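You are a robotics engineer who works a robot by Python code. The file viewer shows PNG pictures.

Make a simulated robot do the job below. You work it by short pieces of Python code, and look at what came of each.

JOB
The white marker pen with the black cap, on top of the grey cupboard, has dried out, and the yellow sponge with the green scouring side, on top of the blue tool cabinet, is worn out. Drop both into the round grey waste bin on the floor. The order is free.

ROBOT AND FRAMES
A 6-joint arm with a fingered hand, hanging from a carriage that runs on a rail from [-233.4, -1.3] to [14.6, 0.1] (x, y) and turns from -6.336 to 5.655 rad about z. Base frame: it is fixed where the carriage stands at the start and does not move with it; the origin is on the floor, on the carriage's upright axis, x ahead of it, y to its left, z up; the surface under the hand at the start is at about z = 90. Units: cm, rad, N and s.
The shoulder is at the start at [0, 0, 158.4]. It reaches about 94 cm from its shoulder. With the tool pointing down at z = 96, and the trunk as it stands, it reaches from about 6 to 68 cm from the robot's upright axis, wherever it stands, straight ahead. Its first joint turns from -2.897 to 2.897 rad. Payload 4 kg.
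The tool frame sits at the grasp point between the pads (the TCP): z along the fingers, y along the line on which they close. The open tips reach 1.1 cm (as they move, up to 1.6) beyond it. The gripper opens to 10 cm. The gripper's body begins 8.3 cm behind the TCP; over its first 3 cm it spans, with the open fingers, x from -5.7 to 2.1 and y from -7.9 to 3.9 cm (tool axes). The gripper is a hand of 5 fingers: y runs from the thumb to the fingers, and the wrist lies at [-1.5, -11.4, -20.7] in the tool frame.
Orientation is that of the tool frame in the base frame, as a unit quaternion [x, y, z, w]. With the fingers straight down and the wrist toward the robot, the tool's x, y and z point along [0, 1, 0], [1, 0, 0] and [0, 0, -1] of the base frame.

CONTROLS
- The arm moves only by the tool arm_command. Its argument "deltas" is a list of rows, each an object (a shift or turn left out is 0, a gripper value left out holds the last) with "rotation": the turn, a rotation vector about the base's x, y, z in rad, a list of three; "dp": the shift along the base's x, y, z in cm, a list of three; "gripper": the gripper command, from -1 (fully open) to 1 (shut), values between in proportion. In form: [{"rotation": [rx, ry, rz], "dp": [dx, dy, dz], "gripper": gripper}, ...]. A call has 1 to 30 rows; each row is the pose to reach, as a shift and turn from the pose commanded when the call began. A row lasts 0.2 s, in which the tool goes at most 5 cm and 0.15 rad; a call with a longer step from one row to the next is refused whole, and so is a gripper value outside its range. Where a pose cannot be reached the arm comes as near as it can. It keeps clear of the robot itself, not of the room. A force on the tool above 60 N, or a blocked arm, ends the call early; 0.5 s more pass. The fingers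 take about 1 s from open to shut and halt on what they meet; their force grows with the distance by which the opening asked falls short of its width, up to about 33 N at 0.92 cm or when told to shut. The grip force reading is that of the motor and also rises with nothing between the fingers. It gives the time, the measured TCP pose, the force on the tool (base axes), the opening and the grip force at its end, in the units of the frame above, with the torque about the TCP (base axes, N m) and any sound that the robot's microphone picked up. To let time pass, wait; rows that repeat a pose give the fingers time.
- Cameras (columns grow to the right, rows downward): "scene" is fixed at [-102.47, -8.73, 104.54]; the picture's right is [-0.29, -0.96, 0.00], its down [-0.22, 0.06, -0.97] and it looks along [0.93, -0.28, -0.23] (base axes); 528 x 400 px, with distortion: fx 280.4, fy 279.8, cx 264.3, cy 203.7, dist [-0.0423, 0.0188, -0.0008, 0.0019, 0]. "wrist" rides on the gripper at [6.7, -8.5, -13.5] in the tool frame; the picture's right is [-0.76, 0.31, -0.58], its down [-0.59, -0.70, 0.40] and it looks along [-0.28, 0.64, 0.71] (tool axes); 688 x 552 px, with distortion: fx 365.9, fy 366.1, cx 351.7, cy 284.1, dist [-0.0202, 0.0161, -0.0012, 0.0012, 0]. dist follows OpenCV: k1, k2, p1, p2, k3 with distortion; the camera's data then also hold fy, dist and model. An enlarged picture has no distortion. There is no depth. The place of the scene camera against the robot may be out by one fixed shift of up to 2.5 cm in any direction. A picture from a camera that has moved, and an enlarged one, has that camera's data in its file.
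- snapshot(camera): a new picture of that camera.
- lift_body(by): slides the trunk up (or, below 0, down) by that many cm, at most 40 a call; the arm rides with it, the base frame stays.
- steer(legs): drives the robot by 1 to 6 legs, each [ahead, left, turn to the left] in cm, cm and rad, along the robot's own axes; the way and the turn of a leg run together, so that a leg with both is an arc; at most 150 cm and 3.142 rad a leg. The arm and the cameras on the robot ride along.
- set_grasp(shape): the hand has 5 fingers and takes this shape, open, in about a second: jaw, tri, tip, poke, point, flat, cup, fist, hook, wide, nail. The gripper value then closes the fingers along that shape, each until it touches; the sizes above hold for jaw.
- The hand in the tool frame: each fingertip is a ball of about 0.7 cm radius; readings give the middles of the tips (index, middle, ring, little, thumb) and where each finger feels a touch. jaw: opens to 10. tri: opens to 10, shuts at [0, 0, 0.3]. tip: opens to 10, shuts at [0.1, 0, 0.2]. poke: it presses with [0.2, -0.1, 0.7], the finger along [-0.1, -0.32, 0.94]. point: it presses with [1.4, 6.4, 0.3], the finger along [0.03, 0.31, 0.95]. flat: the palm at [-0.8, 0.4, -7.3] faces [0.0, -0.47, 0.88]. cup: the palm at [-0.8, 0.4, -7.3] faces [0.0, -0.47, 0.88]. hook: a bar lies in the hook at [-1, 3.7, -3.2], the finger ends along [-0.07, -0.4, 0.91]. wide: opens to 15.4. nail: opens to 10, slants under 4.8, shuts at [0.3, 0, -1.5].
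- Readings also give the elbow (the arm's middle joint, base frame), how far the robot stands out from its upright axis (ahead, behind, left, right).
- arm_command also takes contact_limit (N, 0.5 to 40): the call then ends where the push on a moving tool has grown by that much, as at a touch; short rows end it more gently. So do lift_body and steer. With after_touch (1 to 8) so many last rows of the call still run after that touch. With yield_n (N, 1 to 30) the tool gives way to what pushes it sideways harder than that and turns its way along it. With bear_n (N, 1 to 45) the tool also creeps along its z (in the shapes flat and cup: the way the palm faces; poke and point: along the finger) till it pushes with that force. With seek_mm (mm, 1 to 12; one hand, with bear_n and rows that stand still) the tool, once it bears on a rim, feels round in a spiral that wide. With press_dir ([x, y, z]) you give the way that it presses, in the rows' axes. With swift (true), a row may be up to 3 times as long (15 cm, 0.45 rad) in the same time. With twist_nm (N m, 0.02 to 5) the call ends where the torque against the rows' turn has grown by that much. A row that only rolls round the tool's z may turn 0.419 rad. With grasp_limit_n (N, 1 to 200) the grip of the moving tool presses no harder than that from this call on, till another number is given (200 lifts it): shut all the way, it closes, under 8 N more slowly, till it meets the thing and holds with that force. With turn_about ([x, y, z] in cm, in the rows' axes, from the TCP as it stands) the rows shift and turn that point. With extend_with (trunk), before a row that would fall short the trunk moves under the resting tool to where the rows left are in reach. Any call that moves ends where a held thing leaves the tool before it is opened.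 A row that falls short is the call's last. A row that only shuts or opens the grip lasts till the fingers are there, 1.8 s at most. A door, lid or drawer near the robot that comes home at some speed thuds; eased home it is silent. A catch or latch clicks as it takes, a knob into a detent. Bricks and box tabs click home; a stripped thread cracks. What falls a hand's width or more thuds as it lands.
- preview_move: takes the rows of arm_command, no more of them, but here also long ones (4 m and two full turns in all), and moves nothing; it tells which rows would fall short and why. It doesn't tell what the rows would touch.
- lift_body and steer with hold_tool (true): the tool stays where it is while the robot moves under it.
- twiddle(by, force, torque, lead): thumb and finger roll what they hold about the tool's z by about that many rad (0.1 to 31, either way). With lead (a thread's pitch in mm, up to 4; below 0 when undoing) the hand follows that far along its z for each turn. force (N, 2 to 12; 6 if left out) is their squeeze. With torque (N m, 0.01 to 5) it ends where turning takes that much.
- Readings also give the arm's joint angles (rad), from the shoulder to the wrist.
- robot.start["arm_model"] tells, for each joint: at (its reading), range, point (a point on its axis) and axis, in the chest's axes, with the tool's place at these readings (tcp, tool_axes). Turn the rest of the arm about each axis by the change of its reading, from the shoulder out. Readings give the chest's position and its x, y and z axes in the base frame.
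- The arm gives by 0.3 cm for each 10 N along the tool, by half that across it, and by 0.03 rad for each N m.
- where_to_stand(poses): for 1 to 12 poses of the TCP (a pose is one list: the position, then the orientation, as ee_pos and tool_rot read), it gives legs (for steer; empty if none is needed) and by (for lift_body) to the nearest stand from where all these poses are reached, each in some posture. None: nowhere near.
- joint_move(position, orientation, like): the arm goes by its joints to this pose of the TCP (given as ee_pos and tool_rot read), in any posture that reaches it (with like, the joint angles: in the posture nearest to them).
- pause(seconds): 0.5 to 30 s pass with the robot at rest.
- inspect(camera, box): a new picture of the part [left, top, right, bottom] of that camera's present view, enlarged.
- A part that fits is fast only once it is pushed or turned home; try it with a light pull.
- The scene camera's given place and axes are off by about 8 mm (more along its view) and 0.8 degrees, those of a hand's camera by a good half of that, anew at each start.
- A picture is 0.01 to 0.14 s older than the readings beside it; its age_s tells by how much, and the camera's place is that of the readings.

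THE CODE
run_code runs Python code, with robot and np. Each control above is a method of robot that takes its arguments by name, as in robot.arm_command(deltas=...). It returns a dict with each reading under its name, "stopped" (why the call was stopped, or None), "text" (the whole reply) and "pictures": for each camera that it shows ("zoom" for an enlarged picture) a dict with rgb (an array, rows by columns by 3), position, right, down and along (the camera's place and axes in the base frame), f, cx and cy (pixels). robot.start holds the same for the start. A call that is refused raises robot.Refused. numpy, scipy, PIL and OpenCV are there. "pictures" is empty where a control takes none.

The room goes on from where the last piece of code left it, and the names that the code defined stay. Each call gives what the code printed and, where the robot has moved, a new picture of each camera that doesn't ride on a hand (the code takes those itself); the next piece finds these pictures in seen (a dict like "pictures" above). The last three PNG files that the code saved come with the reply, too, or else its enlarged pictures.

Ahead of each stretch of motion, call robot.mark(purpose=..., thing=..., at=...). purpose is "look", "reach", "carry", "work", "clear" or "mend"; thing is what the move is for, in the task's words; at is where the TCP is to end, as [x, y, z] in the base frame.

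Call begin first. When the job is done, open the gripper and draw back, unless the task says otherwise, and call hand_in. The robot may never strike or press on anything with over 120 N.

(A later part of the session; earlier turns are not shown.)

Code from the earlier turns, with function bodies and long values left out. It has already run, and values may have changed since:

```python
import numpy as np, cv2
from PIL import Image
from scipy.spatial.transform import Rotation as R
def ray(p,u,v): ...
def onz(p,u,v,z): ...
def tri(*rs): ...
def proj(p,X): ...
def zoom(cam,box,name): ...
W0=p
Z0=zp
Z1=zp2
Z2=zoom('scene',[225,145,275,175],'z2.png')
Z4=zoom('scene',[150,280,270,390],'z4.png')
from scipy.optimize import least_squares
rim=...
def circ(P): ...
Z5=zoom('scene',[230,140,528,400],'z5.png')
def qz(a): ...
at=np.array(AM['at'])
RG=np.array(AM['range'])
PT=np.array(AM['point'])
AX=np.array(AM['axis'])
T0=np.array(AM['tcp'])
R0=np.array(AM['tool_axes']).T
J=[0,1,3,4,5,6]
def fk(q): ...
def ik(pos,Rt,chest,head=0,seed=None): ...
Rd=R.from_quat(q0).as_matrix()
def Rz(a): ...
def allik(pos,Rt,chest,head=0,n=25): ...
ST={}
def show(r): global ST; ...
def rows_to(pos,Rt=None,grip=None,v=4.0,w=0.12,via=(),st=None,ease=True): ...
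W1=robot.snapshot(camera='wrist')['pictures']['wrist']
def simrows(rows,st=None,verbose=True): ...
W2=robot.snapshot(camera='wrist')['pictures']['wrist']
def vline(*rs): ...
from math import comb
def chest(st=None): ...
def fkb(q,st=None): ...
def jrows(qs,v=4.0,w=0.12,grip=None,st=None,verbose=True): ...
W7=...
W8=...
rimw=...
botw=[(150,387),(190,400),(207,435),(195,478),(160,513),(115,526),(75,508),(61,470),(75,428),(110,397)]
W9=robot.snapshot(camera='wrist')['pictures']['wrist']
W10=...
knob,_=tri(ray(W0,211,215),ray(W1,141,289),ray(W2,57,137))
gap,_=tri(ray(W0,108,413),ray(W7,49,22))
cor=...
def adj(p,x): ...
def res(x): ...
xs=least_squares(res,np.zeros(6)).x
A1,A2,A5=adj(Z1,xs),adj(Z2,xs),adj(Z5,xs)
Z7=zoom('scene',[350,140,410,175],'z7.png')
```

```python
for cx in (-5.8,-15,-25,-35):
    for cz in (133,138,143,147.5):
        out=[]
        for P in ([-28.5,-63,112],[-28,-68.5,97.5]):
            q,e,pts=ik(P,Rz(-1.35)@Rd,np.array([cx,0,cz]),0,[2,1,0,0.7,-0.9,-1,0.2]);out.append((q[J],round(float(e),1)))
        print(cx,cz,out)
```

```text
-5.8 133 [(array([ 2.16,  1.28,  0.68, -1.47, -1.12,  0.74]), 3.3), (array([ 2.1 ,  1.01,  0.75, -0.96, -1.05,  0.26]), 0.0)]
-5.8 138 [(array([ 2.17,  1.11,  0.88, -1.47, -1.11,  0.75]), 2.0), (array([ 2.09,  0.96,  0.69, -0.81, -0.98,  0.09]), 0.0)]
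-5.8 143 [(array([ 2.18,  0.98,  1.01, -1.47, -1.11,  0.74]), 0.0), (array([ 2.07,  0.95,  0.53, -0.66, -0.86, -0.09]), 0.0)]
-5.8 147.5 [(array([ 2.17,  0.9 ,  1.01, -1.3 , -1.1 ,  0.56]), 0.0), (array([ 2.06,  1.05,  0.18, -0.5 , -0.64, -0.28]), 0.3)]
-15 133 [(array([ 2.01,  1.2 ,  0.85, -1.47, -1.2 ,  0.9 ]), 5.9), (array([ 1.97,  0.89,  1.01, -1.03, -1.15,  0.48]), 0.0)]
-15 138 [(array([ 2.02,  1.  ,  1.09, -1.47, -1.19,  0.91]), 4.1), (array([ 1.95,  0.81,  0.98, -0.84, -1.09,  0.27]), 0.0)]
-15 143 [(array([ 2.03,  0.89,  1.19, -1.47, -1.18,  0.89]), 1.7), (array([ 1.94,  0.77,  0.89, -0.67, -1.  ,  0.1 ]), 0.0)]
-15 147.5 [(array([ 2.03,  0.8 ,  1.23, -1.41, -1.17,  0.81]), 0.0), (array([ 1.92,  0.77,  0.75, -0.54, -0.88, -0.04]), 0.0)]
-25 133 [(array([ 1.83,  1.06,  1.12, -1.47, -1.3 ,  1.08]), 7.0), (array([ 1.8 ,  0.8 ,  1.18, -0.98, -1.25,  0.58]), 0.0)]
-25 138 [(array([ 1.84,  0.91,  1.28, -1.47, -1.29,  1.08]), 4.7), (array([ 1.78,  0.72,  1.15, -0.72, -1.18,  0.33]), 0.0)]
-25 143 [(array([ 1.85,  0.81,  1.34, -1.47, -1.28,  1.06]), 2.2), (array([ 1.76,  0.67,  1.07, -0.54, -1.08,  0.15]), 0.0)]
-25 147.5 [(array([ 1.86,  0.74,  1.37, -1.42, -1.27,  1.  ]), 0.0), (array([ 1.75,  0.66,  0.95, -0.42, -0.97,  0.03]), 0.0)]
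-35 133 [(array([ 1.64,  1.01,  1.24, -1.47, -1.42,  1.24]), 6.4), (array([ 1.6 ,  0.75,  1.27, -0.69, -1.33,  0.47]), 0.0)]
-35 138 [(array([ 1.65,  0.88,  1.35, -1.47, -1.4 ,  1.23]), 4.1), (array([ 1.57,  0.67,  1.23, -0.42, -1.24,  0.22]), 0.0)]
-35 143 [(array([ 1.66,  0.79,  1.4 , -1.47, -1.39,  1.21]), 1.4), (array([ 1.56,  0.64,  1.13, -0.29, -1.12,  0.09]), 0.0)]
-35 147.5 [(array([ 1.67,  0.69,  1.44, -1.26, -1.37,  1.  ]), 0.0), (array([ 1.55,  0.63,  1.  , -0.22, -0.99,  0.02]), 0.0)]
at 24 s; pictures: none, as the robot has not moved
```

```python
BOX={'cab':([-90,-75,0],[-20,-23.5,97.3]),'cup':([53,-63,0],[103,13,92]),'bin':([-1,-26,0],[24,-1,27])}
HP=np.array([[x,y,z] for x in(-5.8,2.4) for y in(-6.0,6.0) for z in(1.1,-6,-12.7)]+[[9,-8.5,-13.5],[6.7,-11,-13.5]])
def clear(q,st,hp=HP):
    P,Rt,pts=fkb(q,st);S=[(P+Rt@h,0) for h in hp]
    for a,b in((2,3),(3,4),(4,5),(1,2)):
        S+=[(pts[a]+(pts[b]-pts[a])*u,5.5) for u in(0,.33,.66,1)]
    out={}
    for n,(lo,hi) in BOX.items(): out[n]=min(np.linalg.norm(np.maximum(0,np.maximum(np.array(lo)-p_,p_-np.array(hi))))-r for p_,r in S)
    out['wall']=min(p_[1]+74.5-r for p_,r in S)
    return out
def checkrows(rows,st=None,hp=HP,every=1):
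    st=st or ST;q=np.array(st['joint angles']);ch,hd=chest(st);Ra=R.from_quat(st['tool_rot'])
    for i,r in enumerate(rows):
        P=np.array(st['ee_pos'])+r['dp'];Rt=(R.from_rotvec(r['rotation'])*Ra).as_matrix()
        q,e,pts=ik(P,Rt,ch,hd,q)
        if i%every==0 or i==len(rows)-1: print(i,P.round(0),Rt[:,2].round(1),q[J],round(e,1),{k:int(v) for k,v in clear(q,st,hp).items()})
st=dict(ST);st['ee_pos']=np.array(ST['ee_pos'])+[0,0,36];st['chest position']=np.array(ST['chest position'])+[0,0,36]
ch,hd=chest(st)
HOV=[-28,-63,109.5]
qH,e,_=ik(HOV,Rz(-1.4)@Rd,ch,hd,[2,1,0,0.7,-0.9,-1,0.2]);print(qH,e)
rows=jrows([[0.95,0.05,0,1.9,-0.3,-0.9,0.2],[1.55,0.85,0,1.5,-1.1,-1.2,0.6],qH],st=st,v=4.5,w=0.135,verbose=False)
print(len(rows));checkrows(rows,st)
```

```text
[ 2.16  0.9   0.    1.06 -1.33 -1.13  0.66] 2.1620860916387588e-14
30
0 [ 13. -15.  66.] [ 0. -0. -1.] [ 0.62 -0.43  1.37  0.11 -0.3   0.12] 0.0 {'cab': 22, 'cup': 33, 'bin': 37, 'wall': 51}
1 [ 16. -16.  67.] [ 0.  0. -1.] [ 0.63 -0.4   1.4   0.09 -0.33  0.13] 0.0 {'cab': 21, 'cup': 31, 'bin': 38, 'wall': 49}
2 [ 19. -18.  69.] [ 0.1  0.  -1. ] [ 0.66 -0.36  1.44  0.05 -0.38  0.14] 0.0 {'cab': 21, 'cup': 28, 'bin': 40, 'wall': 47}
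3 [ 22. -21.  72.] [ 0.1  0.  -1. ] [ 0.69 -0.31  1.48  0.01 -0.43  0.15] 0.0 {'cab': 21, 'cup': 25, 'bin': 42, 'wall': 45}
4 [ 25. -23.  74.] [ 0.2  0.  -1. ] [ 0.73 -0.26  1.51 -0.04 -0.48  0.16] 0.0 {'cab': 21, 'cup': 22, 'bin': 44, 'wall': 42}
5 [ 27. -26.  77.] [ 0.2 -0.  -1. ] [ 0.77 -0.21  1.54 -0.08 -0.53  0.18] 0.0 {'cab': 22, 'cup': 20, 'bin': 47, 'wall': 40}
6 [ 29. -29.  80.] [ 0.2 -0.  -1. ] [ 0.81 -0.15  1.57 -0.13 -0.58  0.2 ] 0.0 {'cab': 21, 'cup': 18, 'bin': 49, 'wall': 37}
7 [ 31. -31.  83.] [ 0.3 -0.  -1. ] [ 0.85 -0.09  1.59 -0.19 -0.63  0.21] 0.0 {'cab': 21, 'cup': 16, 'bin': 52, 'wall': 34}
8 [ 32. -35.  86.] [ 0.3 -0.  -1. ] [ 0.9  -0.03  1.6  -0.25 -0.68  0.23] 0.0 {'cab': 21, 'cup': 15, 'bin': 55, 'wall': 31}
9 [ 32. -38.  89.] [ 0.3 -0.1 -1. ] [ 0.95  0.03  1.61 -0.31 -0.73  0.26] 0.0 {'cab': 21, 'cup': 14, 'bin': 59, 'wall': 28}
10 [ 32. -41.  92.] [ 0.3 -0.1 -0.9] [ 1.01  0.1   1.62 -0.37 -0.78  0.28] 0.0 {'cab': 21, 'cup': 14, 'bin': 62, 'wall': 25}
11 [ 32. -44.  95.] [ 0.3 -0.1 -0.9] [ 1.06  0.16  1.62 -0.44 -0.82  0.3 ] 0.0 {'cab': 20, 'cup': 15, 'bin': 66, 'wall': 21}
12 [ 31. -48.  97.] [ 0.3 -0.1 -0.9] [ 1.12  0.23  1.61 -0.5  -0.87  0.33] 0.0 {'cab': 20, 'cup': 17, 'bin': 69, 'wall': 18}
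13 [ 29. -51. 100.] [ 0.3 -0.2 -0.9] [ 1.18  0.29  1.6  -0.57 -0.91  0.36] 0.0 {'cab': 19, 'cup': 20, 'bin': 72, 'wall': 15}
14 [ 27. -54. 102.] [ 0.3 -0.2 -1. ] [ 1.25  0.36  1.59 -0.64 -0.94  0.38] 0.0 {'cab': 19, 'cup': 23, 'bin': 75, 'wall': 11}
15 [ 24. -57. 104.] [ 0.2 -0.2 -1. ] [ 1.31  0.42  1.57 -0.7  -0.98  0.41] 0.0 {'cab': 18, 'cup': 26, 'bin': 78, 'wall': 9}
16 [ 21. -60. 106.] [ 0.2 -0.2 -1. ] [ 1.37  0.48  1.55 -0.77 -1.01  0.44] 0.0 {'cab': 18, 'cup': 30, 'bin': 80, 'wall': 6}
17 [ 18. -62. 108.] [ 0.2 -0.2 -1. ] [ 1.43  0.54  1.52 -0.83 -1.03  0.46] 0.0 {'cab': 18, 'cup': 34, 'bin': 81, 'wall': 4}
18 [ 14. -64. 109.] [ 0.1 -0.2 -1. ] [ 1.5   0.59  1.49 -0.89 -1.06  0.49] 0.0 {'cab': 18, 'cup': 38, 'bin': 82, 'wall': 2}
19 [ 10. -66. 110.] [ 0.1 -0.2 -1. ] [ 1.56  0.64  1.45 -0.95 -1.08  0.51] 0.0 {'cab': 18, 'cup': 42, 'bin': 83, 'wall': 0}
20 [  6. -67. 111.] [ 0.1 -0.2 -1. ] [ 1.63  0.68  1.42 -1.   -1.1   0.53] 0.0 {'cab': 18, 'cup': 46, 'bin': 85, 'wall': 0}
21 [  2. -68. 112.] [ 0.  -0.2 -1. ] [ 1.69  0.73  1.38 -1.05 -1.11  0.56] 0.0 {'cab': 18, 'cup': 51, 'bin': 86, 'wall': -1}
22 [ -3. -69. 112.] [ 0.  -0.2 -1. ] [ 1.76  0.76  1.34 -1.1  -1.12  0.58] 0.0 {'cab': 16, 'cup': 55, 'bin': 87, 'wall': -2}
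23 [ -7. -69. 113.] [-0.  -0.2 -1. ] [ 1.82  0.8   1.3  -1.15 -1.13  0.59] 0.0 {'cab': 14, 'cup': 60, 'bin': 88, 'wall': -2}
24 [-12. -68. 113.] [-0.  -0.1 -1. ] [ 1.89  0.83  1.25 -1.19 -1.14  0.61] 0.0 {'cab': 13, 'cup': 64, 'bin': 90, 'wall': -1}
25 [-16. -68. 112.] [-0.  -0.1 -1. ] [ 1.96  0.85  1.21 -1.23 -1.14  0.63] 0.0 {'cab': 13, 'cup': 68, 'bin': 91, 'wall': 0}
26 [-20. -67. 112.] [-0.  -0.1 -1. ] [ 2.02  0.87  1.16 -1.27 -1.14  0.64] 0.0 {'cab': 12, 'cup': 71, 'bin': 91, 'wall': 0}
27 [-24. -65. 111.] [-0. -0. -1.] [ 2.09  0.89  1.11 -1.31 -1.14  0.65] 0.0 {'cab': 12, 'cup': 72, 'bin': 91, 'wall': 2}
28 [-27. -64. 110.] [-0. -0. -1.] [ 2.14  0.89  1.08 -1.33 -1.13  0.66] 0.0 {'cab': 11, 'cup': 72, 'bin': 90, 'wall': 3}
29 [-28. -63. 110.] [-0. -0. -1.] [ 2.16  0.9   1.06 -1.33 -1.13  0.66] 0.0 {'cab': 11, 'cup': 72, 'bin': 90, 'wall': 4}
at 24 s; pictures: none, as the robot has not moved
```

```python
from scipy.optimize import minimize
AXn=[AX[i]/max(1e-9,np.linalg.norm(AX[i])) for i in range(7)]
def fkv(Q,st):
    n=len(Q);Rm=np.tile(np.eye(3),(n,1,1));t=np.zeros((n,3));pts=[]
    for i in J:
        pts.append(Rm@PT[i]+t)
        Ri=R.from_rotvec(np.outer(Q[:,i]-at[i],AXn[i])).as_matrix()
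        t=t+np.einsum('nij,nj->ni',Rm,PT[i]-Ri@PT[i]);Rm=Rm@Ri
    ch,hd=chest(st);Rh=Rz(hd)
    return (Rm@T0+t)@Rh.T+ch,Rh@Rm@R0,np.stack(pts,1)@Rh.T+ch
def clearv(Q,st,hp):
    P,Rt,pts=fkv(Q,st)
    S=[P[:,None]+np.einsum('nij,kj->nki',Rt,hp)];rad=[np.zeros(len(hp))]
    for a,b in((1,2),(2,3),(3,4),(4,5)):
        u=np.array([0,.33,.66,1])[None,:,None];S.append(pts[:,a,None]*(1-u)+pts[:,b,None]*u);rad.append(np.full(4,5.5))
    S=np.concatenate(S,1);rad=np.concatenate(rad)
    c=[(np.linalg.norm(np.maximum(0,np.maximum(np.array(lo)-S,S-np.array(hi))),axis=2)-rad).min(1) for lo,hi in BOX.values()]
    c.append((S[:,:,1]+74.5-rad).min(1))
    return P,Rt,np.array(c).T
def optpath(qs,qe,st,init,hp=HP,m=9.0,wt=15):
    n=len(init)+1;t=np.linspace(0,1,40);Bm=np.array([comb(n,i)*t**i*(1-t)**(n-i) for i in range(n+1)]).T
    ce=clearv(np.array([qs,qe]),st,hp)[2]
    need=np.minimum(m,np.minimum(ce[0][None]+40*t[:,None],ce[1][None]+25*(1-t)[:,None]))
    def mk(x):
        V=np.zeros((n-1,7));V[:,J]=x.reshape(n-1,6);return V
    def cost(x):
        Q=Bm@np.vstack([qs,mk(x),qe]);P,Rt,c=clearv(Q,st,hp)
        d=np.diff(P,axis=0);dr=R.from_matrix(Rt[1:]@Rt[:-1].transpose(0,2,1)).magnitude()
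        lim=np.maximum(0,np.maximum(RG[J,0]+0.1-Q[:,J],Q[:,J]-RG[J,1]+0.1))
        return 39*(np.sum(d*d)+900*np.sum(dr**2)+150*np.sum(np.diff(Q,axis=0)**2))/100+3*np.sum(np.maximum(0,need-c)**2)+3000*np.sum(lim**2)+wt*np.sum(Rt[:,:2,2]**2)
    r=minimize(cost,np.array(init)[:,J].ravel(),method='L-BFGS-B');return list(mk(r.x))
V=optpath(np.array(st['joint angles']),qH,st,[[0.95,-0.3,0,1.9,-0.3,-0.9,0.2],[1.3,0.1,0,2.0,-0.6,-1.2,0.4],[1.75,0.6,0,1.7,-1.1,-1.2,0.6]],wt=3)
rows=jrows(V+[qH],st=st,v=4.5,w=0.135,verbose=False)
print(len(rows));checkrows(rows,st)
```

```text
21
0 [ 12. -15.  66.] [ 0.  0. -1.] [ 0.7  -0.45  1.41  0.08 -0.32  0.08] 0.0 {'cab': 21, 'cup': 35, 'bin': 38, 'wall': 50}
1 [ 11. -17.  68.] [ 0.  0. -1.] [ 0.85 -0.47  1.5   0.01 -0.39  0.02] 0.0 {'cab': 20, 'cup': 36, 'bin': 40, 'wall': 48}
2 [ 11. -21.  71.] [-0.  0. -1.] [ 1.01 -0.46  1.6  -0.06 -0.5  -0.04] 0.0 {'cab': 19, 'cup': 36, 'bin': 42, 'wall': 45}
3 [ 10. -24.  74.] [-0.  0. -1.] [ 1.14 -0.43  1.68 -0.12 -0.62 -0.07] 0.0 {'cab': 17, 'cup': 37, 'bin': 45, 'wall': 42}
4 [  9. -28.  77.] [-0.  0. -1.] [ 1.24 -0.39  1.75 -0.17 -0.73 -0.08] 0.0 {'cab': 16, 'cup': 38, 'bin': 48, 'wall': 38}
5 [  8. -31.  79.] [-0.  0. -1.] [ 1.32 -0.34  1.8  -0.23 -0.83 -0.07] 0.0 {'cab': 14, 'cup': 39, 'bin': 51, 'wall': 35}
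6 [  7. -34.  82.] [-0.  0. -1.] [ 1.38 -0.28  1.84 -0.29 -0.94 -0.04] 0.0 {'cab': 13, 'cup': 40, 'bin': 54, 'wall': 32}
7 [  6. -37.  85.] [-0.  0. -1.] [ 1.44 -0.21  1.88 -0.35 -1.04  0.01] 0.0 {'cab': 13, 'cup': 41, 'bin': 57, 'wall': 29}
8 [  5. -40.  88.] [-0. -0. -1.] [ 1.49 -0.14  1.91 -0.43 -1.13  0.08] 0.0 {'cab': 13, 'cup': 42, 'bin': 60, 'wall': 26}
9 [  4. -43.  91.] [-0.1 -0.  -1. ] [ 1.54 -0.06  1.93 -0.51 -1.21  0.16] 0.0 {'cab': 14, 'cup': 44, 'bin': 64, 'wall': 23}
10 [  2. -46.  95.] [-0.1 -0.  -1. ] [ 1.58  0.02  1.95 -0.61 -1.29  0.26] 0.0 {'cab': 14, 'cup': 46, 'bin': 67, 'wall': 21}
11 [  0. -48.  98.] [-0.1 -0.  -1. ] [ 1.63  0.1   1.95 -0.73 -1.34  0.36] 0.0 {'cab': 12, 'cup': 48, 'bin': 71, 'wall': 18}
12 [ -2. -51. 101.] [-0.1 -0.1 -1. ] [ 1.68  0.19  1.94 -0.85 -1.38  0.47] 0.0 {'cab': 11, 'cup': 51, 'bin': 74, 'wall': 16}
13 [ -5. -53. 103.] [-0.1 -0.1 -1. ] [ 1.74  0.27  1.92 -0.97 -1.41  0.58] 0.0 {'cab': 9, 'cup': 54, 'bin': 76, 'wall': 14}
14 [ -8. -55. 105.] [-0.2 -0.1 -1. ] [ 1.8   0.36  1.87 -1.09 -1.41  0.67] 0.0 {'cab': 8, 'cup': 57, 'bin': 78, 'wall': 12}
15 [-12. -57. 107.] [-0.2 -0.1 -1. ] [ 1.87  0.45  1.79 -1.2  -1.39  0.75] 0.0 {'cab': 8, 'cup': 60, 'bin': 80, 'wall': 10}
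16 [-16. -59. 108.] [-0.2 -0.1 -1. ] [ 1.94  0.55  1.67 -1.29 -1.35  0.79] 0.0 {'cab': 9, 'cup': 64, 'bin': 82, 'wall': 8}
17 [-20. -61. 108.] [-0.1 -0.1 -1. ] [ 2.01  0.65  1.52 -1.35 -1.29  0.8 ] 0.0 {'cab': 9, 'cup': 68, 'bin': 85, 'wall': 7}
18 [-24. -62. 109.] [-0.1 -0.  -1. ] [ 2.09  0.77  1.32 -1.37 -1.22  0.75] 0.0 {'cab': 10, 'cup': 71, 'bin': 88, 'wall': 5}
19 [-27. -63. 109.] [-0. -0. -1.] [ 2.14  0.85  1.15 -1.35 -1.16  0.7 ] 0.0 {'cab': 10, 'cup': 72, 'bin': 89, 'wall': 4}
20 [-28. -63. 110.] [-0. -0. -1.] [ 2.16  0.9   1.06 -1.33 -1.13  0.66] 0.0 {'cab': 11, 'cup': 72, 'bin': 90, 'wall': 4}
at 24 s; pictures: none, as the robot has not moved
```

```python
HOV=[-28,-62.5,109.5]
robot.mark(purpose='reach',thing='yellow sponge with the green scouring side',at=HOV)
show(robot.lift_body(by=36))
W11=robot.snapshot(camera='wrist')['pictures']['wrist'];Image.fromarray(W11['rgb']).save('w11.png')
ch,hd=chest()
qH,e,_=ik(HOV,Rz(-1.4)@Rd,ch,hd,qH);print(qH,e)
rows=jrows(V+[qH],v=4.5,w=0.135,verbose=False,grip=-0.65)
pv=robot.preview_move(deltas=rows);print(pv['text'])
if 'would fall short' not in pv['text'] and ST['stopped'] is None:
    show(robot.arm_command(deltas=rows))
    W12=robot.snapshot(camera='wrist')['pictures']['wrist'];Image.fromarray(W12['rgb']).save('w12.png')
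```

```text
{'stopped': None, 'time_s': 28.5, 'ee_pos': [12.13, -14.42, 65.05], 'tool_rot': [0.927, 0.376, -0.001, 0.001], 'ft_force': [0.4, 0.5, -0.4], 'opening': 7.12, 'finger_force': 0.0, 'joint angles': [0.579, -0.442, 0.0, 1.374, 0.14, -0.295, 0.134], 'elbow': [-16.3, 6.92, 108.4], 'chest position': [-5.78, -0.01, 143.46], 'robot x, y, heading': [-5.83, 0.02, -0.002]}
[ 2.16  0.89  0.    1.09 -1.38 -1.13  0.71] 3.0182336442500903e-14
every row is in reach
fingertips at the last pose, as now bent (base frame): [[-26.6, -66.5, 109.1], [-28.3, -66.8, 109.1], [-30.0, -67.1, 109.5], [-31.5, -67.4, 111.0], [-28.7, -58.3, 109.2]]
{'stopped': None, 'time_s': 33.9, 'ee_pos': [-28.0, -62.6, 109.47], 'tool_rot': [0.996, 0.085, 0.001, 0.0], 'ft_force': [-0.3, -0.2, -0.2], 'opening': 8.24, 'finger_force': 0.1, 'joint angles': [2.162, 0.895, 0.0, 1.084, -1.382, -1.133, 0.71], 'elbow': [-23.47, -25.85, 123.25], 'chest position': [-5.78, -0.01, 143.46], 'robot x, y, heading': [-5.83, 0.02, -0.002]}
at 34 s; pictures: scene, w11.png, w12.png
```

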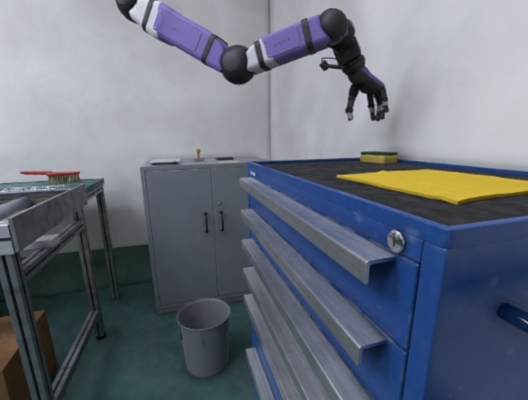

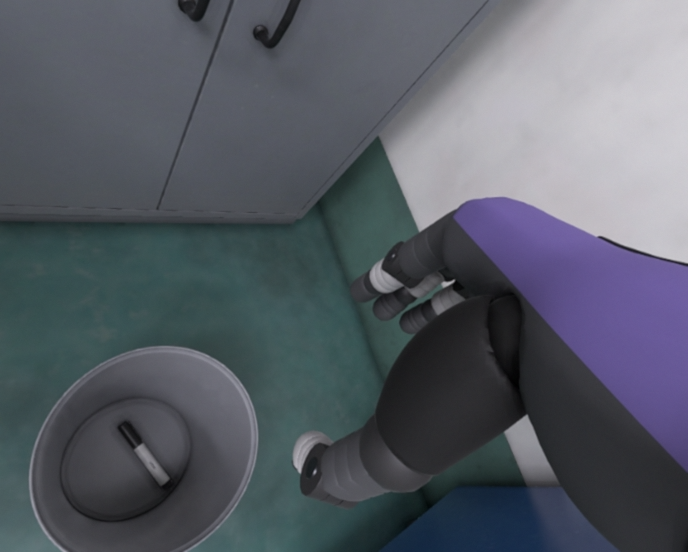

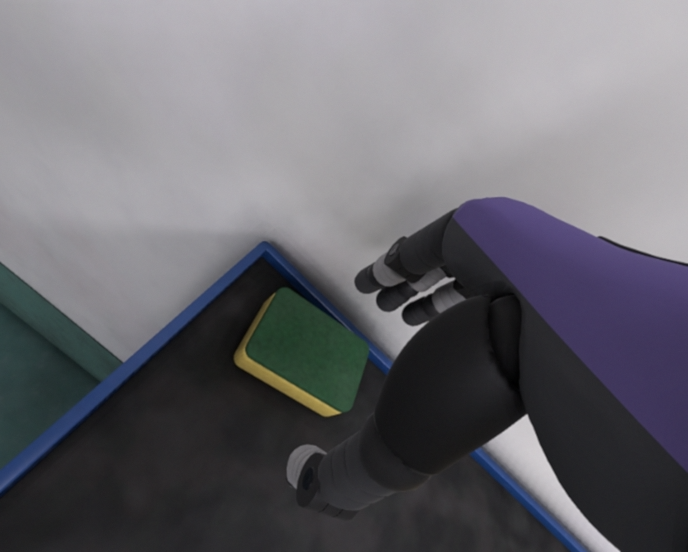

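```python
Z8=zoom('wrist',[215,230,415,430],'z8.png')
Z9=zoom('scene',[330,70,430,170],'z9.png')
print({k:v for k,v in Z8.items() if k!='rgb'},Z8['rgb'].shape)
A7=adj(Z7,xs);A9=adj(Z9,xs)
P=np.array(ST['ee_pos']);Rt=R.from_quat(ST['tool_rot']).as_matrix()
print([proj(A9,P+Rt@np.array(t)) for t in ST['fingertips']])
print([proj(W12,P+Rt@np.array(t)) for t in ST['fingertips']])
print('wall/floor',onz(W12,100,381,0),onz(W12,0,304,0))
```

```text
{'position': array([-22.87, -53.19, 122.91]), 'right': array([-0.69, -0.43,  0.58]), 'down': array([-0.7 ,  0.59, -0.4 ]), 'along': array([-0.17, -0.68, -0.71]), 'f': 996.9, 'cx': 445.1, 'cy': 147.5, 'age_s': 0.024} (548, 688, 3)
[array([237.29, 197.8 ]), array([254.21, 199.61]), array([272.66, 193.93]), array([290.43, 167.7 ]), array([148.08, 196.77])]
[array([366.54, 278.43]), array([386.98, 299.7 ]), array([412.2 , 313.59]), array([453.79, 318.05]), array([303.57, 463.94])]
wall/floor [-10.29 -75.46   0.  ] [ 21.17 -74.87   0.  ]
at 34 s; pictures: z8.png, z9.png
```

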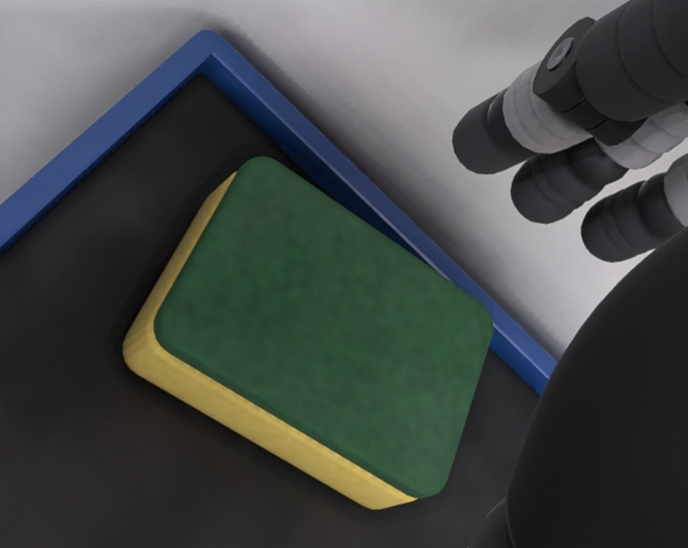

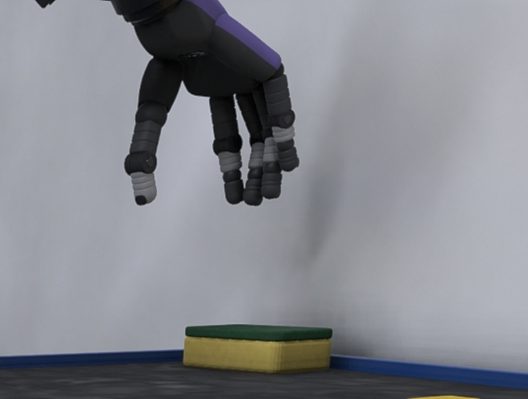

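```python
print('near top corner',tri(ray(Z8,436,492),ray(A7,303,158)))
print('near bottom corner',tri(ray(Z8,378,510),ray(A7,298,254)))
print('left bottom',tri(ray(Z8,124,358),ray(A7,89,237)))
print('left top',tri(ray(Z8,158,328),ray(A7,95,151)))
print('right top',tri(ray(Z8,492,314),ray(A7,418,154)))
for z in (98.8,99.2):
    C=np.array([onz(Z8,u,v,z) for u,v in [(251,146),(499,309),(437,505),(148,335)]])
    print(z,C,'ctr',C.mean(0),np.linalg.norm(np.roll(C,-1,0)-C,axis=1),[round(float(np.arctan2(*(C[i]-C[j])[1::-1])),3) for i,j in((0,1),(3,2),(3,0),(2,1))])
for z in (97,):
    print('rim outer',onz(Z8,207,29,z),onz(Z8,556,361,z),onz(W12,585,548,z),'inner',onz(Z8,213,55,z),onz(Z8,548,378,z))
```

```text
near top corner (array([-34.04, -66.16,  99.38]), [0.04, 0.04])
near bottom corner (array([-34.16, -66.19,  96.18]), [0.05, 0.05])
left bottom (array([-25.36, -64.35,  96.21]), [0.12, 0.12])
left top (array([-25.27, -64.3 ,  99.3 ]), [0.0, 0.0])
right top (array([-32.85, -71.95,  99.36]), [0.02, 0.02])
98.8 [[-23.86 -70.62  98.8 ]
 [-33.23 -72.77  98.8 ]
 [-34.5  -66.16  98.8 ]
 [-25.25 -64.22  98.8 ]] ctr [-29.21 -68.44  98.8 ] [9.61 6.73 9.45 6.54] [0.226, 0.206, 1.785, 1.76]
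99.2 [[-23.84 -70.33  99.2 ]
 [-33.06 -72.45  99.2 ]
 [-34.3  -65.94  99.2 ]
 [-25.21 -64.04  99.2 ]] ctr [-29.1  -68.19  99.2 ] [9.45 6.62 9.29 6.44] [0.226, 0.206, 1.785, 1.76]
rim outer [-20.33 -74.04  97.  ] [-36.87 -74.36  97.  ] [-68.71 -74.64  97.  ] inner [-21.07 -73.46  97.  ] [-36.88 -73.56  97.  ]
at 34 s; pictures: none, as the robot has not moved
```

```python
Rs=Rz(-1.355)@R.from_rotvec([0,-0.07,0]).as_matrix()@Rd
print(Rs.T)
G=np.array([-28.27,-67.95,98.15])
robot.mark(purpose='reach',thing='yellow sponge with the green scouring side',at=G.tolist())
rows=rows_to(G+[0,0,3.3],Rs,grip=-0.56,v=2.2,via=[G+[0,0.3,9]])
pv=robot.preview_move(deltas=rows);print(pv['text'])
pv2=robot.preview_move(deltas=rows_to(G,Rs,v=3));print(pv2['text'])
if 'would fall short' not in pv['text']+pv2['text']:
    show(robot.arm_command(deltas=rows));print(ST['fingertips'],ST.get('touch'))
    W13=robot.snapshot(camera='wrist')['pictures']['wrist'];Image.fromarray(W13['rgb']).save('w13.png')
    Z10=zoom('scene',[340,100,430,170],'z10.png')
```

```text
[[ 0.98  0.21  0.  ]
 [ 0.21 -0.97  0.07]
 [ 0.01 -0.07 -1.  ]]
every row is in reach
fingertips at the last pose, as now bent (base frame): [[-26.6, -72.4, 101.6], [-28.3, -72.8, 101.4], [-29.9, -73.1, 101.7], [-31.4, -73.3, 103.5], [-29.3, -63.1, 100.9]]
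every row is in reach
fingertips at the last pose, as now bent (base frame): [[-26.6, -72.4, 98.3], [-28.3, -72.8, 98.1], [-29.9, -73.1, 98.4], [-31.4, -73.3, 100.2], [-29.3, -63.1, 97.6]]
{'stopped': None, 'time_s': 35.5, 'ee_pos': [-28.37, -67.82, 101.47], 'tool_rot': [0.994, 0.107, 0.006, 0.034], 'ft_force': [0.8, -0.1, 0.0], 'opening': 7.9, 'finger_force': 0.0, 'joint angles': [2.11, 0.878, 0.0, 0.775, -0.831, -0.913, 0.098], 'elbow': [-21.88, -26.34, 122.63], 'chest position': [-5.78, -0.02, 143.46], 'robot x, y, heading': [-5.83, 0.02, -0.002]}
[[0.6, 4.61, 0.28], [-1.07, 4.65, 0.41], [-2.79, 4.66, -0.03], [-4.38, 4.59, -1.69], [-0.09, -4.76, 0.34]] None
at 35 s; pictures: scene, w13.png, z10.png
```

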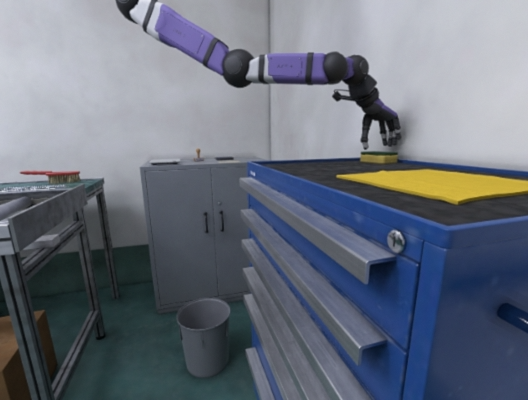

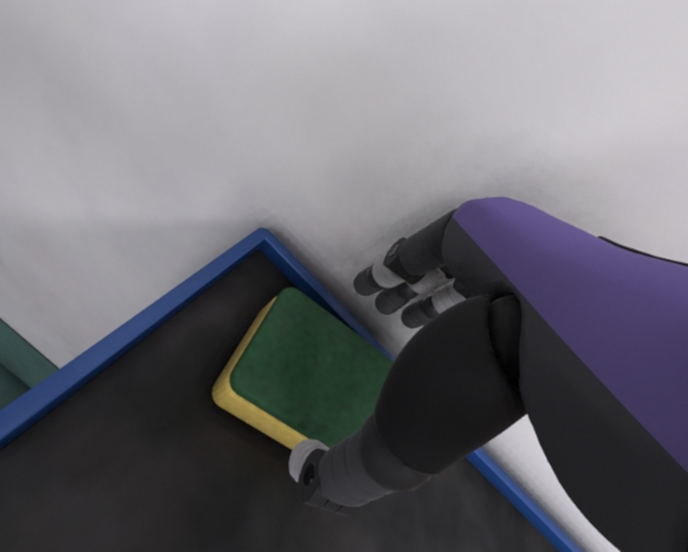

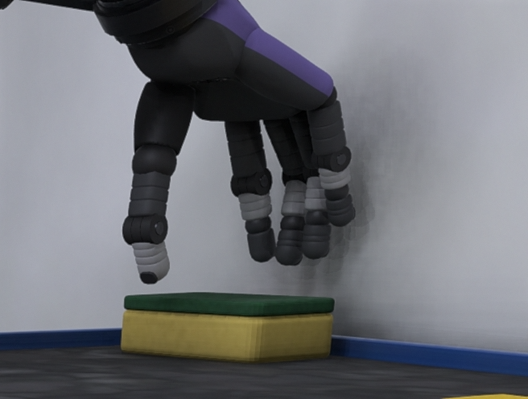

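```python
print('edges',onz(W13,296,290,99.3),onz(W13,385,354,99.3),onz(W13,240,393,99.0),onz(W13,300,431,99.0))
robot.mark(purpose='reach',thing='yellow sponge with the green scouring side',at=G.tolist())
d=G-np.array(ST['ee_pos']);d[:2]=[0.03,-0.08]
show(robot.arm_command(deltas=[{'dp':(d*u).tolist()} for u in (0.25,0.5,0.75,1)],contact_limit=5));print(ST.get('touch'))
W14=robot.snapshot(camera='wrist')['pictures']['wrist'];Image.fromarray(W14['rgb']).save('w14.png')
if ST['stopped'] is None and not any(t is not None for t in (ST.get('touch') or [])):
    show(robot.arm_command(deltas=[{'gripper':1}],grasp_limit_n=10));print(ST['text'])
    W15=robot.snapshot(camera='wrist')['pictures']['wrist'];Image.fromarray(W15['rgb']).save('w15.png')
Z11=zoom('scene',[340,100,430,170],'z11.png')
```

```text
edges [-24.52 -70.32  99.3 ] [-30.89 -71.75  99.3 ] [-25.89 -64.26  99.  ] [-29.09 -64.86  99.  ]
{'stopped': None, 'time_s': 37.3, 'ee_pos': [-28.22, -67.88, 98.35], 'tool_rot': [0.994, 0.107, 0.006, 0.034], 'ft_force': [-0.5, 0.5, 0.3], 'opening': 7.9, 'finger_force': 0.1, 'joint angles': [2.098, 0.871, 0.0, 0.684, -0.733, -0.841, -0.014], 'elbow': [-21.63, -26.56, 122.4], 'chest position': [-5.79, -0.01, 143.46], 'robot x, y, heading': [-5.83, 0.02, -0.002]}
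None
{'stopped': None, 'time_s': 38.6, 'ee_pos': [-28.23, -67.86, 98.34], 'tool_rot': [0.994, 0.107, 0.006, 0.034], 'ft_force': [-0.1, -0.2, -0.9], 'opening': 5.34, 'finger_force': 0.0, 'joint angles': [2.098, 0.869, 0.0, 0.684, -0.733, -0.843, -0.014], 'elbow': [-21.58, -26.61, 122.3], 'chest position': [-5.78, -0.02, 143.46], 'robot x, y, heading': [-5.83, 0.02, -0.002]}
time_s: 38.6
ee_pos: [-28.23, -67.86, 98.34]
tool_rot: [0.994, 0.107, 0.006, 0.034]
ft_force: [-0.1, -0.2, -0.9]
mean force: [0.13, 0.01, 0.01]
moment: [0.03, -0.01, 0.0]
opening: 5.34
finger_force: 0.0
shape: jaw
fingertips: [[0.58, 3.09, 0.4], [-1.13, 3.13, 0.46], [-2.89, 3.18, 0.12], [-4.26, 3.52, -1.34], [0.07, -3.87, 0.35]]
joint angles: [2.098, 0.869, 0.0, 0.684, -0.733, -0.843, -0.014]
elbow: [-21.58, -26.61, 122.3]
joints allow a turn about the tool's z of: [1.396, -0.175]
trunk travel left (down, up): [-38.8, 21.2]
robot x, y, heading: [-5.83, 0.02, -0.002]
stands out: [25.9, 32.7, 10.0, 74.2]
chest position: [-5.78, -0.02, 143.46]
chest axes: [[1.0, -0.0023, 0.0], [0.0023, 1.0, -0.0001], [0.0, 0.0001, 1.0]]
at 39 s; pictures: scene, w14.png, w15.png, z11.png
```

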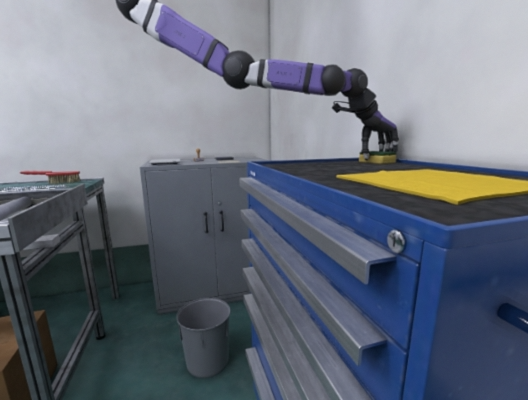

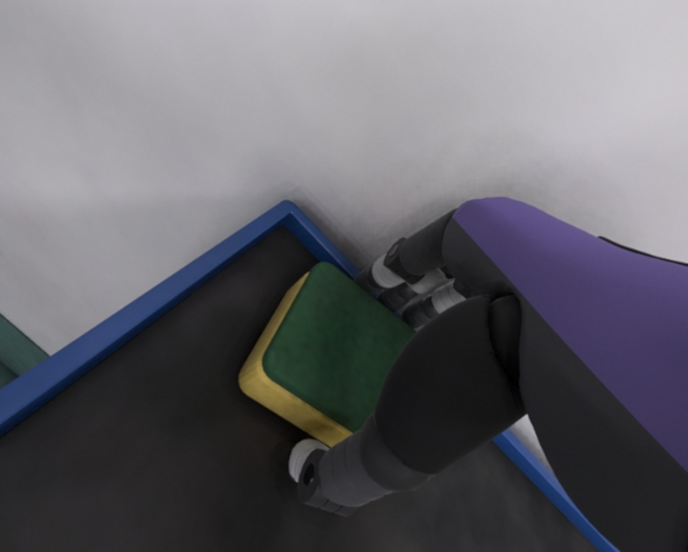

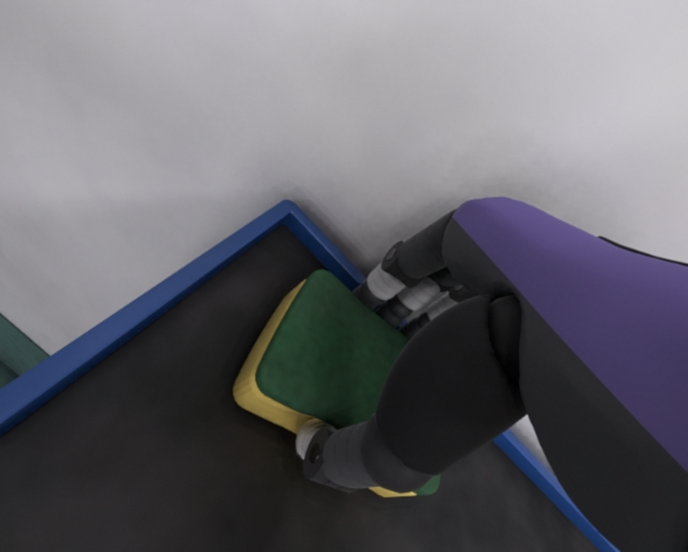

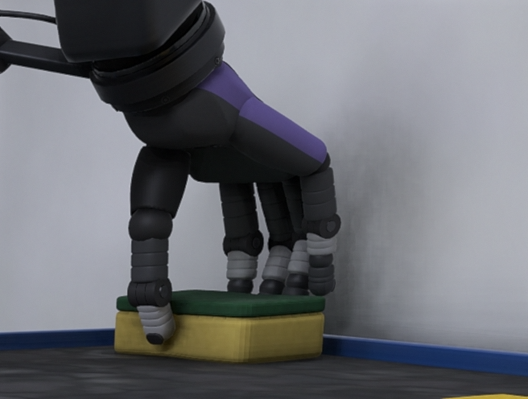

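```python
robot.mark(purpose='carry',thing='yellow sponge with the green scouring side',at=[-27.6,-65.5,105])
rows=rows_to([-27.6,-65.5,105],None,v=2.0,via=[[-28.2,-67.8,102.5]])
pv=robot.preview_move(deltas=rows);print(pv['text'])
if 'would fall short' not in pv['text']:
    show(robot.arm_command(deltas=rows));print(ST['text'])
    W16=robot.snapshot(camera='wrist')['pictures']['wrist'];Image.fromarray(W16['rgb']).save('w16.png')
    Z12=zoom('scene',[330,90,430,170],'z12.png')
```

```text
every row is in reach
fingertips at the last pose, as now bent (base frame): [[-26.3, -68.4, 104.7], [-28.0, -68.7, 104.7], [-29.6, -69.2, 105.0], [-31.0, -69.8, 106.4], [-28.4, -61.9, 104.3]]
{'stopped': None, 'time_s': 40.2, 'ee_pos': [-27.49, -65.52, 104.64], 'tool_rot': [0.994, 0.107, 0.006, 0.034], 'ft_force': [0.4, 0.4, -0.1], 'opening': 3.58, 'finger_force': 0.1, 'joint angles': [2.135, 0.831, 0.0, 0.983, -1.042, -1.005, 0.326], 'elbow': [-22.09, -25.7, 121.26], 'chest position': [-5.78, -0.01, 143.46], 'robot x, y, heading': [-5.83, 0.02, -0.002]}
time_s: 40.2
ee_pos: [-27.49, -65.52, 104.64]
tool_rot: [0.994, 0.107, 0.006, 0.034]
ft_force: [0.4, 0.4, -0.1]
moment: [0.0, 0.03, 0.0]
opening: 3.58
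finger_force: 0.1
shape: jaw
fingertips: [[0.64, 1.4, 0.42], [-1.25, 1.06, 0.44], [-2.77, 1.01, 0.07], [-4.27, 2.1, -1.13], [0.17, -4.41, 0.41]]
joint angles: [2.135, 0.831, 0.0, 0.983, -1.042, -1.005, 0.326]
elbow: [-22.09, -25.7, 121.26]
joints allow a turn about the tool's z of: [0.524, -0.349]
trunk travel left (down, up): [-38.8, 21.2]
robot x, y, heading: [-5.83, 0.02, -0.002]
stands out: [25.9, 35.0, 10.0, 70.2]
chest position: [-5.78, -0.01, 143.46]
chest axes: [[1.0, -0.0023, 0.0], [0.0023, 1.0, 0.0], [0.0, 0.0, 1.0]]
at 41 s; pictures: scene, w16.png, z12.png
```

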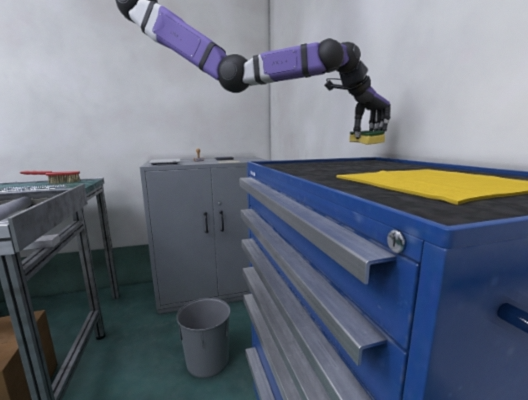

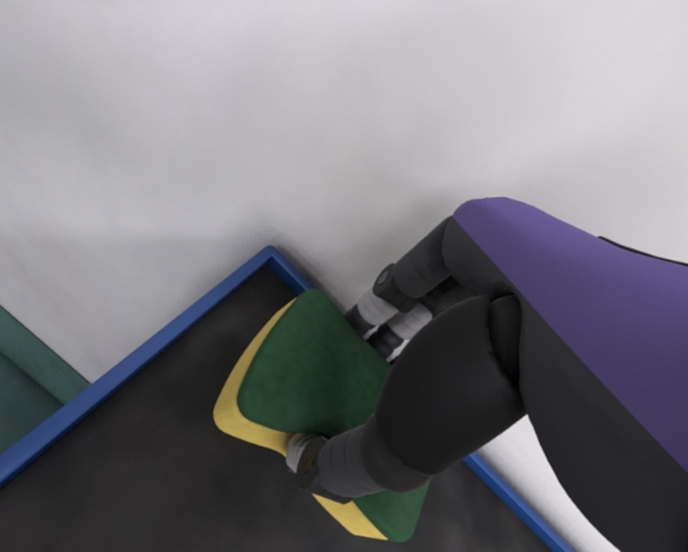

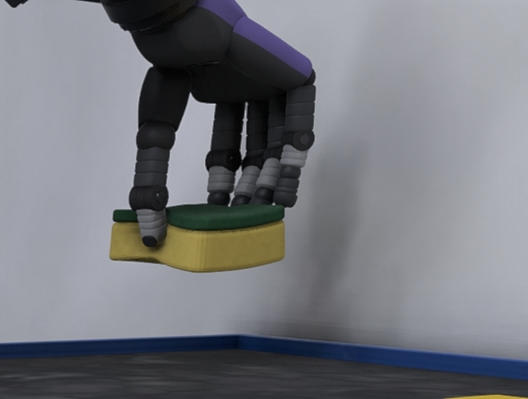

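```python
HP2=np.vstack([HP,[[x,y,2.8] for x in(-5.8,4.2) for y in(-5.5,2)]])
ch,hd=chest()
END=[13.0,-14.4,64]
qE,e,_=ik(END,Rz(-0.8)@Rd,ch,hd,[0.58,-0.44,0,1.36,0.14,-0.29,0.13]);print(qE,e)
V2=optpath(np.array(ST['joint angles']),qE,ST,V[::-1],hp=HP2,wt=3,m=8.5)
rows=jrows(V2+[qE],v=4.0,w=0.12,verbose=False)
print(len(rows));checkrows(rows,hp=HP2)
print(robot.preview_move(deltas=rows)['text'])
```

```text
[ 0.53 -0.41  0.    1.31  0.17 -0.27  0.17] 4.0048296992756847e-13
24
0 [-26. -65. 105.] [-0.  -0.1 -1. ] [ 2.12  0.81  1.06 -1.07 -1.05  0.38] 0.0 {'cab': 4, 'cup': 71, 'bin': 85, 'wall': 2}
1 [-24. -64. 106.] [-0.  -0.1 -1. ] [ 2.08  0.75  1.21 -1.11 -1.13  0.47] 0.0 {'cab': 5, 'cup': 70, 'bin': 84, 'wall': 2}
2 [-21. -63. 107.] [-0.1 -0.1 -1. ] [ 2.01  0.67  1.42 -1.14 -1.24  0.58] 0.0 {'cab': 6, 'cup': 68, 'bin': 84, 'wall': 4}
3 [-17. -61. 108.] [-0.1 -0.1 -1. ] [ 1.95  0.59  1.6  -1.15 -1.33  0.66] 0.0 {'cab': 8, 'cup': 65, 'bin': 83, 'wall': 6}
4 [-14. -59. 108.] [-0.2 -0.1 -1. ] [ 1.88  0.5   1.74 -1.13 -1.39  0.69] 0.0 {'cab': 8, 'cup': 62, 'bin': 80, 'wall': 8}
5 [-10. -57. 107.] [-0.2 -0.1 -1. ] [ 1.83  0.42  1.84 -1.09 -1.43  0.69] 0.0 {'cab': 8, 'cup': 59, 'bin': 79, 'wall': 10}
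6 [ -7. -55. 106.] [-0.2 -0.1 -1. ] [ 1.77  0.35  1.91 -1.04 -1.44  0.66] 0.0 {'cab': 8, 'cup': 56, 'bin': 77, 'wall': 12}
7 [ -5. -53. 104.] [-0.1 -0.1 -1. ] [ 1.72  0.27  1.95 -0.94 -1.42  0.58] 0.0 {'cab': 9, 'cup': 53, 'bin': 76, 'wall': 14}
8 [ -2. -51. 101.] [-0.1 -0.1 -1. ] [ 1.68  0.19  1.96 -0.82 -1.39  0.47] 0.0 {'cab': 10, 'cup': 51, 'bin': 73, 'wall': 16}
9 [ -0. -49.  99.] [-0.1 -0.1 -1. ] [ 1.63  0.12  1.96 -0.71 -1.35  0.36] 0.0 {'cab': 12, 'cup': 48, 'bin': 70, 'wall': 17}
10 [  2. -47.  96.] [-0.1 -0.1 -1. ] [ 1.59  0.05  1.95 -0.6  -1.29  0.26] 0.0 {'cab': 14, 'cup': 46, 'bin': 67, 'wall': 19}
11 [  3. -45.  93.] [-0. -0. -1.] [ 1.55 -0.02  1.93 -0.51 -1.22  0.17] 0.0 {'cab': 13, 'cup': 45, 'bin': 63, 'wall': 21}
12 [  5. -43.  90.] [-0. -0. -1.] [ 1.5  -0.08  1.91 -0.42 -1.15  0.09] 0.0 {'cab': 14, 'cup': 43, 'bin': 60, 'wall': 23}
13 [  6. -40.  87.] [-0. -0. -1.] [ 1.46 -0.15  1.88 -0.35 -1.08  0.03] 0.0 {'cab': 13, 'cup': 42, 'bin': 57, 'wall': 26}
14 [  7. -38.  84.] [-0. -0. -1.] [ 1.41 -0.21  1.85 -0.28 -1.   -0.02] 0.0 {'cab': 13, 'cup': 41, 'bin': 54, 'wall': 28}
15 [  8. -35.  81.] [-0. -0. -1.] [ 1.35 -0.26  1.82 -0.22 -0.92 -0.06] 0.0 {'cab': 14, 'cup': 40, 'bin': 51, 'wall': 31}
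16 [  8. -32.  79.] [-0. -0. -1.] [ 1.29 -0.32  1.78 -0.17 -0.83 -0.08] 0.0 {'cab': 15, 'cup': 39, 'bin': 49, 'wall': 34}
17 [  9. -29.  77.] [-0. -0. -1.] [ 1.21 -0.36  1.74 -0.12 -0.75 -0.08] 0.0 {'cab': 16, 'cup': 38, 'bin': 46, 'wall': 37}
18 [ 10. -26.  74.] [-0.  0. -1.] [ 1.12 -0.4   1.69 -0.08 -0.66 -0.06] 0.0 {'cab': 17, 'cup': 37, 'bin': 44, 'wall': 40}
19 [ 11. -23.  72.] [-0.  0. -1.] [ 1.01 -0.43  1.63 -0.03 -0.57 -0.03] 0.0 {'cab': 19, 'cup': 36, 'bin': 42, 'wall': 43}
20 [ 12. -20.  70.] [-0.  0. -1.] [ 0.88 -0.44  1.55  0.02 -0.47  0.02] 0.0 {'cab': 20, 'cup': 35, 'bin': 39, 'wall': 46}
21 [ 13. -17.  67.] [ 0.  0. -1.] [ 0.72 -0.44  1.45  0.08 -0.38  0.09] 0.0 {'cab': 21, 'cup': 34, 'bin': 37, 'wall': 49}
22 [ 13. -15.  65.] [ 0.  0. -1.] [ 0.6  -0.42  1.36  0.14 -0.31  0.14] 0.0 {'cab': 21, 'cup': 34, 'bin': 35, 'wall': 50}
23 [ 13. -14.  64.] [ 0. -0. -1.] [ 0.53 -0.41  1.31  0.17 -0.27  0.17] 0.0 {'cab': 21, 'cup': 34, 'bin': 34, 'wall': 51}
every row is in reach
fingertips at the last pose, as now bent (base frame): [[14.2, -14.9, 63.9], [12.6, -15.7, 63.7], [11.3, -16.8, 64.1], [10.8, -18.4, 65.3], [9.9, -11.1, 63.8]]
at 41 s; pictures: scene
```

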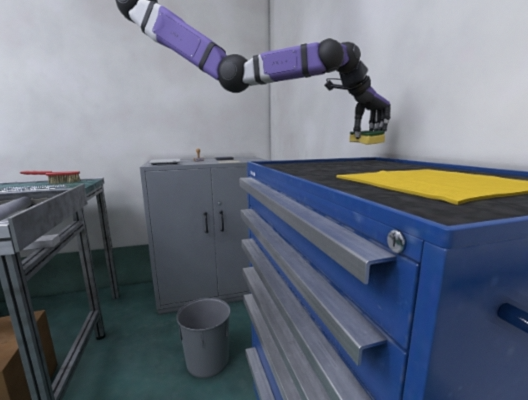

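```python
robot.mark(purpose='carry',thing='yellow sponge with the green scouring side',at=[13.0,-14.4,29])
show(robot.arm_command(deltas=rows));print(ST['fingertips'],ST.get('heard'))
W17=robot.snapshot(camera='wrist')['pictures']['wrist'];Image.fromarray(W17['rgb']).save('w17.png')
Z13=zoom('scene',[165,205,255,275],'z13.png')
```

```text
{'stopped': None, 'time_s': 45.9, 'ee_pos': [12.86, -14.4, 64.21], 'tool_rot': [0.926, 0.379, -0.003, 0.001], 'ft_force': [0.8, 0.5, 0.0], 'opening': 0.65, 'finger_force': 10.5, 'joint angles': [0.518, -0.405, 0.0, 1.304, 0.176, -0.269, 0.173], 'elbow': [-15.35, 5.45, 108.25], 'chest position': [-5.83, -0.02, 143.69], 'robot x, y, heading': [-5.83, 0.02, -0.002]}
[[0.59, 0.19, -0.01], [-1.1, 0.13, 0.46], [-2.78, 0.21, 0.13], [-4.31, 0.14, -1.35], [0.38, -3.39, 0.39]] None
at 46 s; pictures: scene, w17.png, z13.png
```

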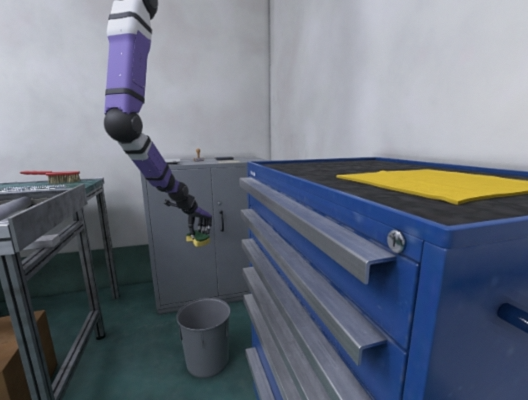

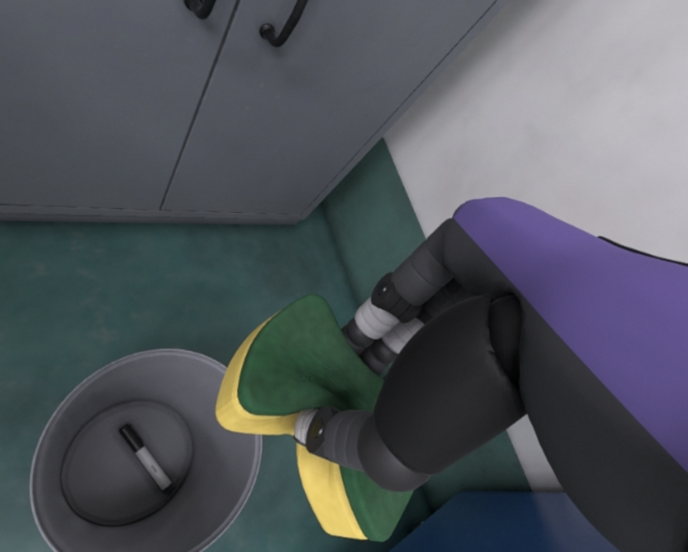

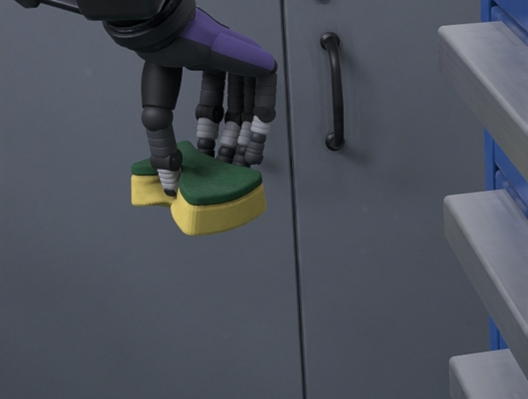

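```python
robot.mark(purpose='carry',thing='yellow sponge with the green scouring side',at=[12.9,-14.4,28.5])
show(robot.lift_body(by=-35.8))
W18=robot.snapshot(camera='wrist')['pictures']['wrist'];Image.fromarray(W18['rgb']).save('w18.png')
if ST['stopped'] is None and np.hypot(ST['ee_pos'][0]-13,ST['ee_pos'][1]+14.4)<1.5:
    robot.mark(purpose='clear',thing='yellow sponge with the green scouring side',at=ST['ee_pos'])
    show(robot.arm_command(deltas=[{'gripper':-1}]));print(ST['text'])
    W19=robot.snapshot(camera='wrist')['pictures']['wrist'];Image.fromarray(W19['rgb']).save('w19.png')
```

```text
{'stopped': None, 'time_s': 50.9, 'ee_pos': [12.99, -14.34, 28.49], 'tool_rot': [0.926, 0.379, -0.003, 0.0], 'ft_force': [0.7, 0.3, 0.7], 'opening': 0.65, 'finger_force': 10.0, 'joint angles': [0.515, -0.407, 0.0, 1.309, 0.176, -0.272, 0.173], 'elbow': [-15.61, 5.55, 72.38], 'chest position': [-5.83, -0.0, 107.95], 'robot x, y, heading': [-5.83, 0.02, -0.002]}
{'stopped': None, 'time_s': 52.1, 'ee_pos': [13.02, -14.35, 28.44], 'tool_rot': [0.926, 0.379, -0.003, 0.0], 'ft_force': [0.1, 0.9, 0.2], 'opening': 9.92, 'finger_force': 0.1, 'joint angles': [0.515, -0.405, 0.0, 1.306, 0.176, -0.272, 0.175], 'elbow': [-15.61, 5.55, 72.38], 'chest position': [-5.83, -0.0, 107.95], 'robot x, y, heading': [-5.83, 0.02, -0.002]}
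time_s: 52.1
ee_pos: [13.02, -14.35, 28.44]
tool_rot: [0.926, 0.379, -0.003, 0.0]
ft_force: [0.1, 0.9, 0.2]
mean force: [0.14, -0.02, 0.03]
moment: [0.03, -0.03, 0.0]
opening: 9.92
finger_force: 0.1
shape: jaw
fingertips: [[0.6, 5.61, -0.01], [-1.11, 5.84, 0.31], [-2.78, 5.78, -0.03], [-4.28, 5.38, -2.06], [0.08, -5.81, 0.29]]
joint angles: [0.515, -0.405, 0.0, 1.306, 0.176, -0.272, 0.175]
elbow: [-15.61, 5.55, 72.38]
joints allow a turn about the tool's z of: [2.793, -3.142]
trunk travel left (down, up): [-3.0, 57.0]
robot x, y, heading: [-5.83, 0.02, -0.002]
stands out: [25.9, 18.1, 13.0, 22.2]
chest position: [-5.83, -0.0, 107.95]
chest axes: [[1.0, -0.0023, 0.0], [0.0023, 1.0, 0.0], [0.0, 0.0, 1.0]]
heard: thud
at 52 s; pictures: scene, w18.png, w19.png
```

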